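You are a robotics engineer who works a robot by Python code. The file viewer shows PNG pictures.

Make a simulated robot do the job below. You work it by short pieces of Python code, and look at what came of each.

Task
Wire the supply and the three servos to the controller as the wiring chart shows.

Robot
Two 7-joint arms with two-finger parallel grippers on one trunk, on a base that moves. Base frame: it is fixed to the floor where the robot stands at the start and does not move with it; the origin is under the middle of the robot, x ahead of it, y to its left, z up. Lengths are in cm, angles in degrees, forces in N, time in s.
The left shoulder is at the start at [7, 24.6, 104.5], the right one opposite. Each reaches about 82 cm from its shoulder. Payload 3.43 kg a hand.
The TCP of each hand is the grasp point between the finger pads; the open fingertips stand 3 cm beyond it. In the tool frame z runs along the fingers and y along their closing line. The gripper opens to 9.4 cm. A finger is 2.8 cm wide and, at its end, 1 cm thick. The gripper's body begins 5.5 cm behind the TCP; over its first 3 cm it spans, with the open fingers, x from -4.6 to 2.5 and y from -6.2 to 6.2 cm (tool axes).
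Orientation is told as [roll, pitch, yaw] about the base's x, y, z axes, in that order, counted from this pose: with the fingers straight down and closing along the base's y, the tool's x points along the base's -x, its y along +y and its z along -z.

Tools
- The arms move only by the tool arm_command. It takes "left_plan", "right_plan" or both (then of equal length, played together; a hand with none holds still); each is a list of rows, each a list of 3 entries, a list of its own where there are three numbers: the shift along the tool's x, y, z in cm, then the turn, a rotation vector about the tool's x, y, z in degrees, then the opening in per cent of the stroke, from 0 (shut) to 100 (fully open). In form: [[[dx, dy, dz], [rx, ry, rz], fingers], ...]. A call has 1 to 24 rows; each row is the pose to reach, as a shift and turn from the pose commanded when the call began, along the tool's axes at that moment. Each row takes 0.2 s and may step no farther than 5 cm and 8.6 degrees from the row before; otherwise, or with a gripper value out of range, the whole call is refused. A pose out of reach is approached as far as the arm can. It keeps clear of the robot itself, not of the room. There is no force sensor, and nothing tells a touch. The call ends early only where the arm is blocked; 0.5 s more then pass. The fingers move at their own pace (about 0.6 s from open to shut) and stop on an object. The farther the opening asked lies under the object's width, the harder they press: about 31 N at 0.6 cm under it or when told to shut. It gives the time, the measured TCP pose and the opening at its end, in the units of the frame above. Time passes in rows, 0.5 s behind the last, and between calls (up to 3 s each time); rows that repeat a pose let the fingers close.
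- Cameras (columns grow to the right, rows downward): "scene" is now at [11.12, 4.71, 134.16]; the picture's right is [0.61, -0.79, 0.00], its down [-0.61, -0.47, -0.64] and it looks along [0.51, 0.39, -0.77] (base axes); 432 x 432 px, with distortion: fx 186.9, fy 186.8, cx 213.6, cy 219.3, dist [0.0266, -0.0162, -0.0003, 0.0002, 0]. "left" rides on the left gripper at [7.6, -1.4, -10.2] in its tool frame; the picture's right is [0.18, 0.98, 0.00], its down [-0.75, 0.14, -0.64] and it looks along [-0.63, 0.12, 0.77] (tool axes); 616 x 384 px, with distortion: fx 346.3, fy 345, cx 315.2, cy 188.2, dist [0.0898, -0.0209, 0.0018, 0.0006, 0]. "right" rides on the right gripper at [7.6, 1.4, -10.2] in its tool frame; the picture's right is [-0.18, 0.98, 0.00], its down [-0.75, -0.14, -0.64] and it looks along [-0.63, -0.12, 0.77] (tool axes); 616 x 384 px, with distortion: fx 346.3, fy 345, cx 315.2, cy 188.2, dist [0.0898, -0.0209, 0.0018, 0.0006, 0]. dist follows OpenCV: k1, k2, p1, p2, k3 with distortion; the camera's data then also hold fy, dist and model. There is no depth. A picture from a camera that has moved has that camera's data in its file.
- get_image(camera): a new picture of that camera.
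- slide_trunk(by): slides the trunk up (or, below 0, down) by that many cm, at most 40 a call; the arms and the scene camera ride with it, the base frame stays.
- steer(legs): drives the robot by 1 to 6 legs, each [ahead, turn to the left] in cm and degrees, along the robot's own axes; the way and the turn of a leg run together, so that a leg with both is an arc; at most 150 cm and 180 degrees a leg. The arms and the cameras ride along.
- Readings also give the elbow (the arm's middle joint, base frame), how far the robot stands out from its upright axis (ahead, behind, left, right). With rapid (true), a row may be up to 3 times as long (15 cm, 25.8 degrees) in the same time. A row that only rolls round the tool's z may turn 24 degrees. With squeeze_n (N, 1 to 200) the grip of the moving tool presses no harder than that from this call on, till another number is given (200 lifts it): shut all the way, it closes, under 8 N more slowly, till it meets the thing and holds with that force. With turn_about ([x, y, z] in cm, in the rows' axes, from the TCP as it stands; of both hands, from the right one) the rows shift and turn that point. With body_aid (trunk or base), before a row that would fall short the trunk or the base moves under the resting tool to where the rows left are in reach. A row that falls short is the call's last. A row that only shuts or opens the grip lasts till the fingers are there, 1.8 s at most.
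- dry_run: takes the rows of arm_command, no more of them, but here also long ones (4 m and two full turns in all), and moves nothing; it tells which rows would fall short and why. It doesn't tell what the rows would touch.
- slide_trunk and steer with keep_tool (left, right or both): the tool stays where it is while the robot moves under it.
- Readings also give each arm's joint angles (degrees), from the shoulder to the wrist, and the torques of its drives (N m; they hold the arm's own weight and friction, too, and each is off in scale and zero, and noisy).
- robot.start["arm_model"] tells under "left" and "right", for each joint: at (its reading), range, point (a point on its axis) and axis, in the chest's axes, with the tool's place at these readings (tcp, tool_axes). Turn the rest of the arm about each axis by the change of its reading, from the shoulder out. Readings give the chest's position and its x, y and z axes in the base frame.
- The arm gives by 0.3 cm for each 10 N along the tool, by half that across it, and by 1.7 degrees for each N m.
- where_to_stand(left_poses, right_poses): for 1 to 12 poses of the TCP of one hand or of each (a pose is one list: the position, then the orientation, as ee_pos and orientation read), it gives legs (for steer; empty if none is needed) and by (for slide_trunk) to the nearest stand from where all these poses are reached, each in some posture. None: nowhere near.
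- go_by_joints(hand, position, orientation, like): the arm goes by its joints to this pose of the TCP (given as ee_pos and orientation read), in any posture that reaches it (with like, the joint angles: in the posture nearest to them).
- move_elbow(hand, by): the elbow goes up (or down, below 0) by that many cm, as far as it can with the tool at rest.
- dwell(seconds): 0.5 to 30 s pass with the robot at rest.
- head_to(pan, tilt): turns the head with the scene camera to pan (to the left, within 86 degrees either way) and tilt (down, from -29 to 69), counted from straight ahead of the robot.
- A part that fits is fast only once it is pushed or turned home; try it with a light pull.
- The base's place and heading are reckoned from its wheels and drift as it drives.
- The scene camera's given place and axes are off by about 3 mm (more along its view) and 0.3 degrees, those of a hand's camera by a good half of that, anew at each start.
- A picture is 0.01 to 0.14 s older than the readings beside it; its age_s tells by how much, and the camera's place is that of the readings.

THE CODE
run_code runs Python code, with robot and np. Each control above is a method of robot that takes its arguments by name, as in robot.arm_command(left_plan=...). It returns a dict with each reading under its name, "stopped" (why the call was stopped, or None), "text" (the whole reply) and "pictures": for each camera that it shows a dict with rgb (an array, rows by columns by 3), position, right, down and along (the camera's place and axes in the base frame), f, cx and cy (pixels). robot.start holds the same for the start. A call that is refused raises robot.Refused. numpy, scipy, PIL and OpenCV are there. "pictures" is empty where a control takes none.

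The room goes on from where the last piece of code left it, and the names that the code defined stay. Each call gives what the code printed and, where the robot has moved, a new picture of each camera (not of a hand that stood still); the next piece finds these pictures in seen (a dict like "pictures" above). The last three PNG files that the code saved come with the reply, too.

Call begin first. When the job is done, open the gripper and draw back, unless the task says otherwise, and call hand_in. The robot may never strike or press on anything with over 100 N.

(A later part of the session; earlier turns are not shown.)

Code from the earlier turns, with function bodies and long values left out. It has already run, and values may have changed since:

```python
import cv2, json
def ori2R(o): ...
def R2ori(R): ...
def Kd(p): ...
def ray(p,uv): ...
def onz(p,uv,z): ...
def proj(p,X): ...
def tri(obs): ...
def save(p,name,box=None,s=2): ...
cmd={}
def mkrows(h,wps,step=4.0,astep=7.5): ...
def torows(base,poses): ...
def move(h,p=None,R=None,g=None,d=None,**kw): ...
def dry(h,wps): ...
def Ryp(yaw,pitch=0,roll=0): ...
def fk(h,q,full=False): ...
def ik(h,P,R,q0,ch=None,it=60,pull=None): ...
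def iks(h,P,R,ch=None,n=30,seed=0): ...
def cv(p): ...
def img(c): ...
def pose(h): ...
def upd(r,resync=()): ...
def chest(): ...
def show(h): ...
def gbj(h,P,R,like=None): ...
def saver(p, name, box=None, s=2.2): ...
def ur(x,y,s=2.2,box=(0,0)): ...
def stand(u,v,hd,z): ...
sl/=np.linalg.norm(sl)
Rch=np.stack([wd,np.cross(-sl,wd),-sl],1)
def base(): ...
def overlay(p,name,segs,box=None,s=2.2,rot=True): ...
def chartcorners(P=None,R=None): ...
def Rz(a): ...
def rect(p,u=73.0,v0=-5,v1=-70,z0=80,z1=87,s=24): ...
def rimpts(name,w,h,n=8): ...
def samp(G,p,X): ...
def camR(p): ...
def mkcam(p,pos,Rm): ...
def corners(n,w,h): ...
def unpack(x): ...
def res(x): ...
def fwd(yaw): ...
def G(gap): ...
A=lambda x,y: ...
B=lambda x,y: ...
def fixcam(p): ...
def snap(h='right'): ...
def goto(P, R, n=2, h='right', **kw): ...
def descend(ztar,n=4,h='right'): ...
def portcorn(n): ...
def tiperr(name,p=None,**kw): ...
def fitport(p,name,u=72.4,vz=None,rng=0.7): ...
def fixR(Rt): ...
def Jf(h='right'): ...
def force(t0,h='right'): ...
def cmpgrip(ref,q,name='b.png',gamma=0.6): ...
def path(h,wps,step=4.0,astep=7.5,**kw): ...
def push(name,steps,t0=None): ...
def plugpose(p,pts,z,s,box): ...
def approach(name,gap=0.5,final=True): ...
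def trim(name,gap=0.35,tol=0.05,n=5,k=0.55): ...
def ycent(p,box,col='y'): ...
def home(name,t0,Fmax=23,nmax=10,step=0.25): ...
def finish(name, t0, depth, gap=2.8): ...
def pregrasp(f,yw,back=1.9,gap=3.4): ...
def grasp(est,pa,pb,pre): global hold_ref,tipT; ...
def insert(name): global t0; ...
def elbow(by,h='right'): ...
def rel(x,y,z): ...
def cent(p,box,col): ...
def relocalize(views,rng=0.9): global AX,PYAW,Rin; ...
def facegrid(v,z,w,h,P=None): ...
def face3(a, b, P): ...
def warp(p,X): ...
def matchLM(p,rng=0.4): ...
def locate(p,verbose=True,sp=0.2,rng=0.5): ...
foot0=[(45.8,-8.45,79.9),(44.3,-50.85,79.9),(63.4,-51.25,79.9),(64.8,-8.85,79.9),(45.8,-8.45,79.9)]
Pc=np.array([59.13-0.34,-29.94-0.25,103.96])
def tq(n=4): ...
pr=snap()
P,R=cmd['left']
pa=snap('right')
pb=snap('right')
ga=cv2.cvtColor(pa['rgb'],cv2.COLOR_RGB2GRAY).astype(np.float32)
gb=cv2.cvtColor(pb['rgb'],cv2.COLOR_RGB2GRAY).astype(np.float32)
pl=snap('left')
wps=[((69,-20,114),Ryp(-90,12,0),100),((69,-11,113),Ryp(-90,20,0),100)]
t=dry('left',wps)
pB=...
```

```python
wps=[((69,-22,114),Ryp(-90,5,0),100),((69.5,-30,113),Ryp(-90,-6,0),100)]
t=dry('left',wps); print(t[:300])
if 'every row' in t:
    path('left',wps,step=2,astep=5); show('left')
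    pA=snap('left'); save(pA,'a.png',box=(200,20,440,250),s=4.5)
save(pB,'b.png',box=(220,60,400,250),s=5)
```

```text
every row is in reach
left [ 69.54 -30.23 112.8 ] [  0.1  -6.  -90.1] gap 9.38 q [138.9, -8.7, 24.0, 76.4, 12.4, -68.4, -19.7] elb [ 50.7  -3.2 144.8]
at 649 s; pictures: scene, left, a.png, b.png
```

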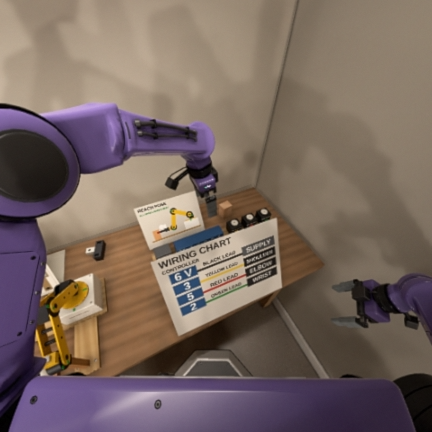

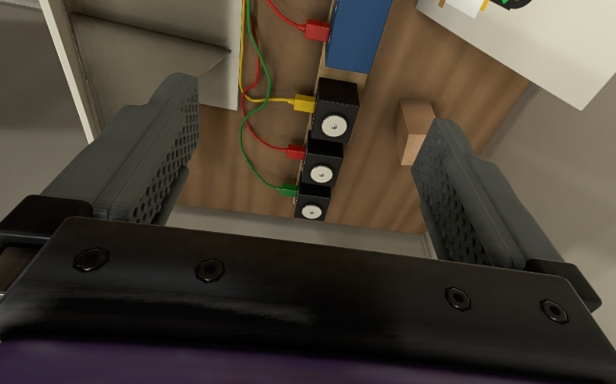

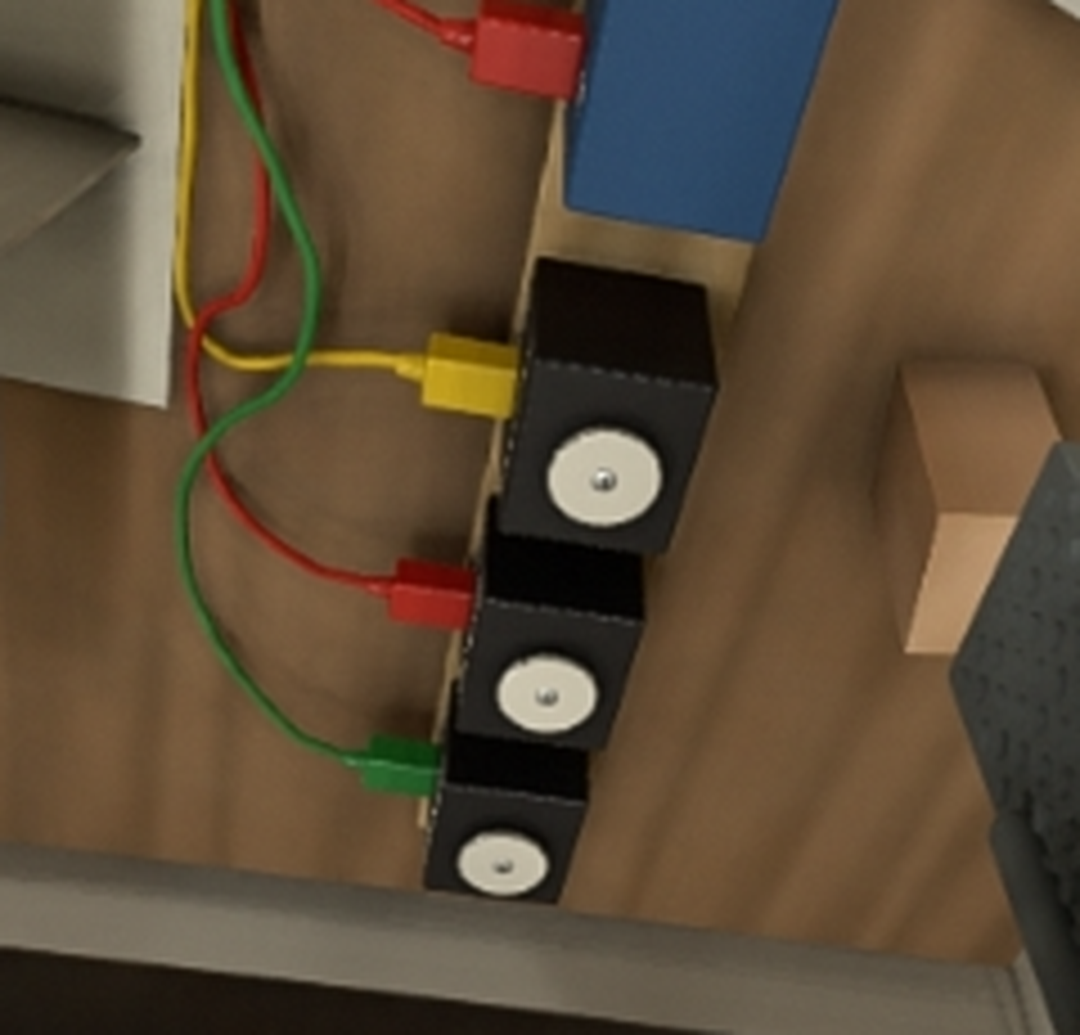

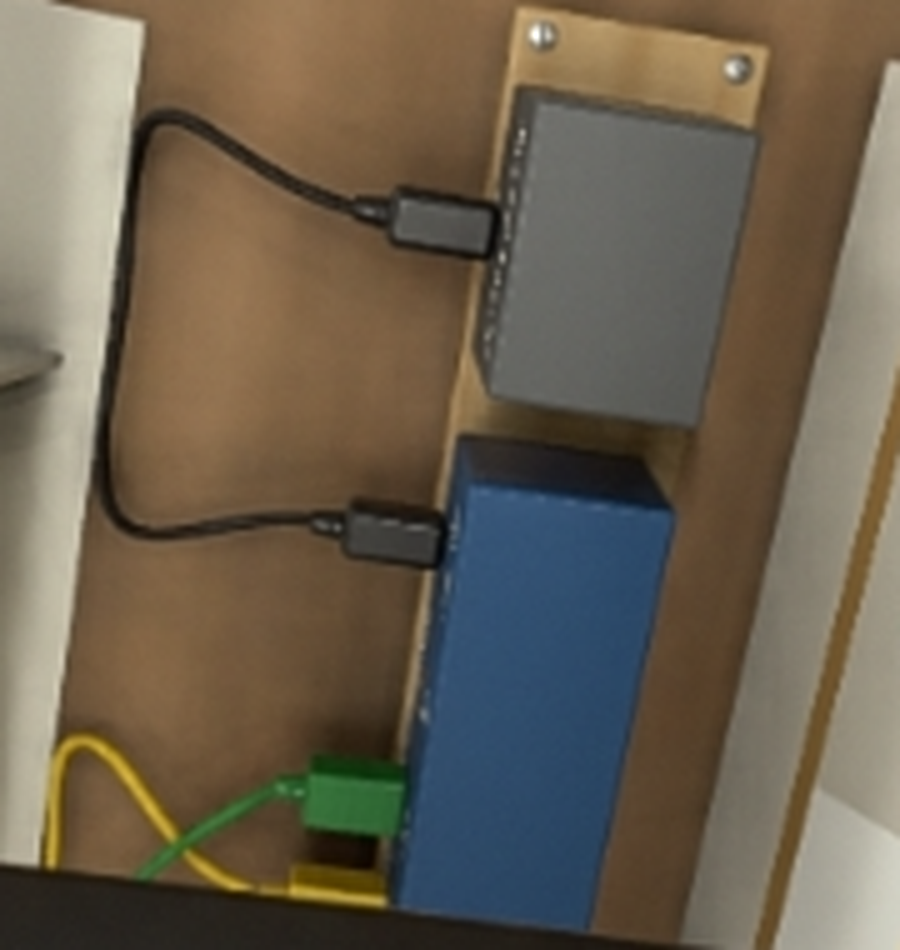

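```python
wps=[((68,-18,121),Ryp(-85,0,0),100),((62,4,123),Ryp(-60,0,0),100)]
t=dry('left',wps); print(t[:300])
if 'every row' in t:
    path('left',wps,step=3,astep=6); show('left')
    upd(robot.steer(legs=[[-14,0]]),['left','right']); print(base()); show('left'); show('right')
upd(robot.head_to(pan=12,tilt=45))
upd(robot.dwell(seconds=3))
ps=img('scene')
cc0=chartcorners(Pc,Rch)
overlay(ps,'a.png',[cc0[[0,1,2,3,0]]],box=(30,130,400,380),s=3.6,rot=False)
```

```text
every row is in reach
left [ 62.01   3.95 123.07] [  0.1  -0.2 -60.3] gap 9.38 q [170.8, 75.3, 37.7, 127.1, -15.2, -128.0, 56.7] elb [ 49.2  33.8 133.4]
(array([  4.9,  -3.2, 124.7]), np.float64(-24.9))
left [ 49.64   9.85 123.14] [  0.1  -0.  -60.3] gap 9.38 q [170.7, 75.1, 37.6, 126.9, -15.1, -128.1, 56.7] elb [ 36.6  39.3 133.7]
right [ 15.67 -51.13  95.06] [ -0.1 -23.9  42.2] gap 9.37 q [133.6, 139.1, 41.4, 130.4, -68.8, -106.8, -29.3] elb [-19.8 -41.5 108.9]
at 658 s; pictures: scene, right, left, a.png
```

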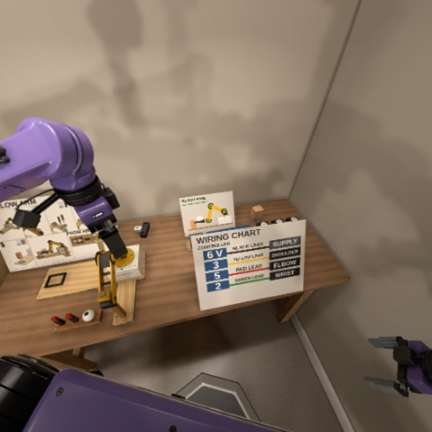

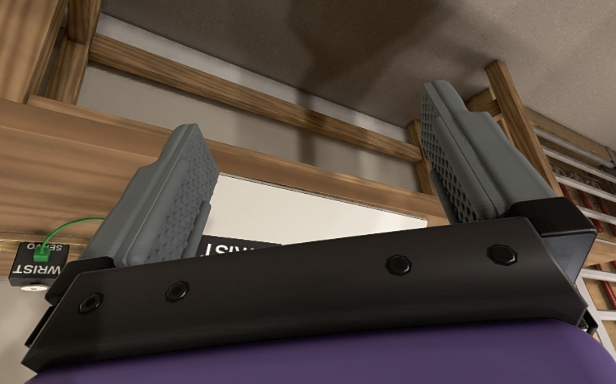

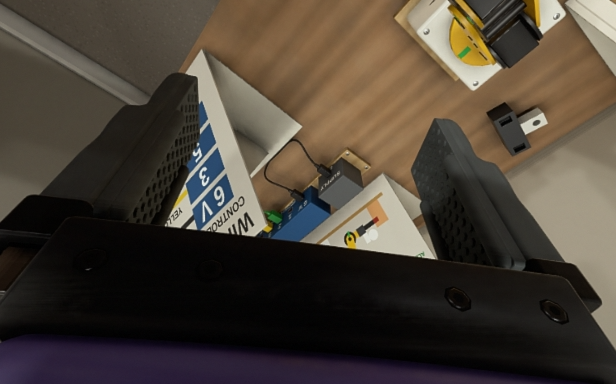

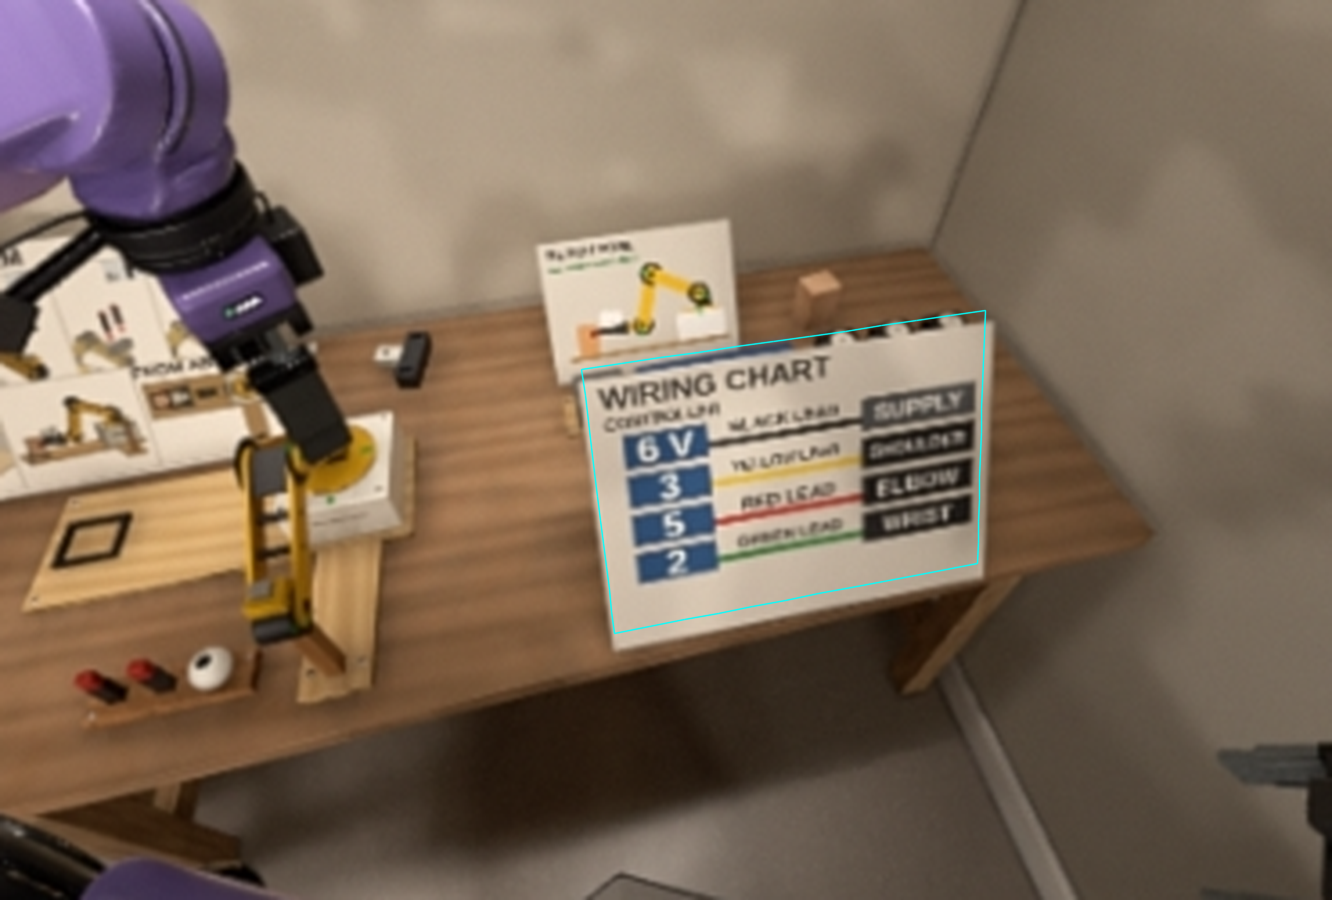

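```python
for nm,uv,k,z in (('BL',(200.9,309.5),0,80.0),('BR',(302.6,290.3),3,80.0),('TR',(305.7,218.6),2,106.0)):
    X=onz(ps,uv,z); print(nm,X.round(1),'offset',(X-cc0[k]).round(1))
pa=snap('left'); upd(robot.dwell(seconds=10)); pb=snap('left')
g=lambda p: cv2.cvtColor(p['rgb'],cv2.COLOR_RGB2GRAY).astype(np.float32)[50:210,196:324]
print('shift px',cv2.phaseCorrelate(g(pa),g(pb)))
```

```text
BL [44.3 -8.4 80. ] offset [-1.5 -0.  -0.1]
BR [ 42.4 -50.4  80. ] offset [-1.8  0.4  0. ]
TR [ 58.  -51.6 106. ] offset [-1.5 -0.2 -0. ]
shift px ((0.013258088333259366, -0.006672260011143294), 0.9973986468277871)
at 668 s; pictures: scene
```

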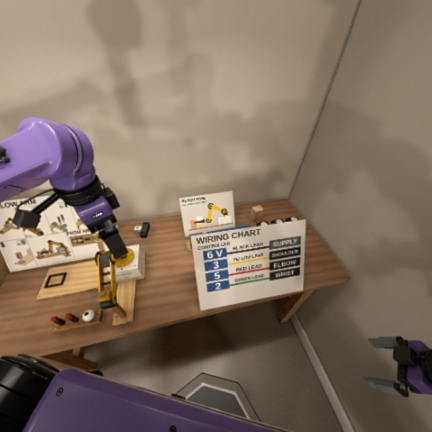

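Request:
hand_in()

```text
Handed in.
```

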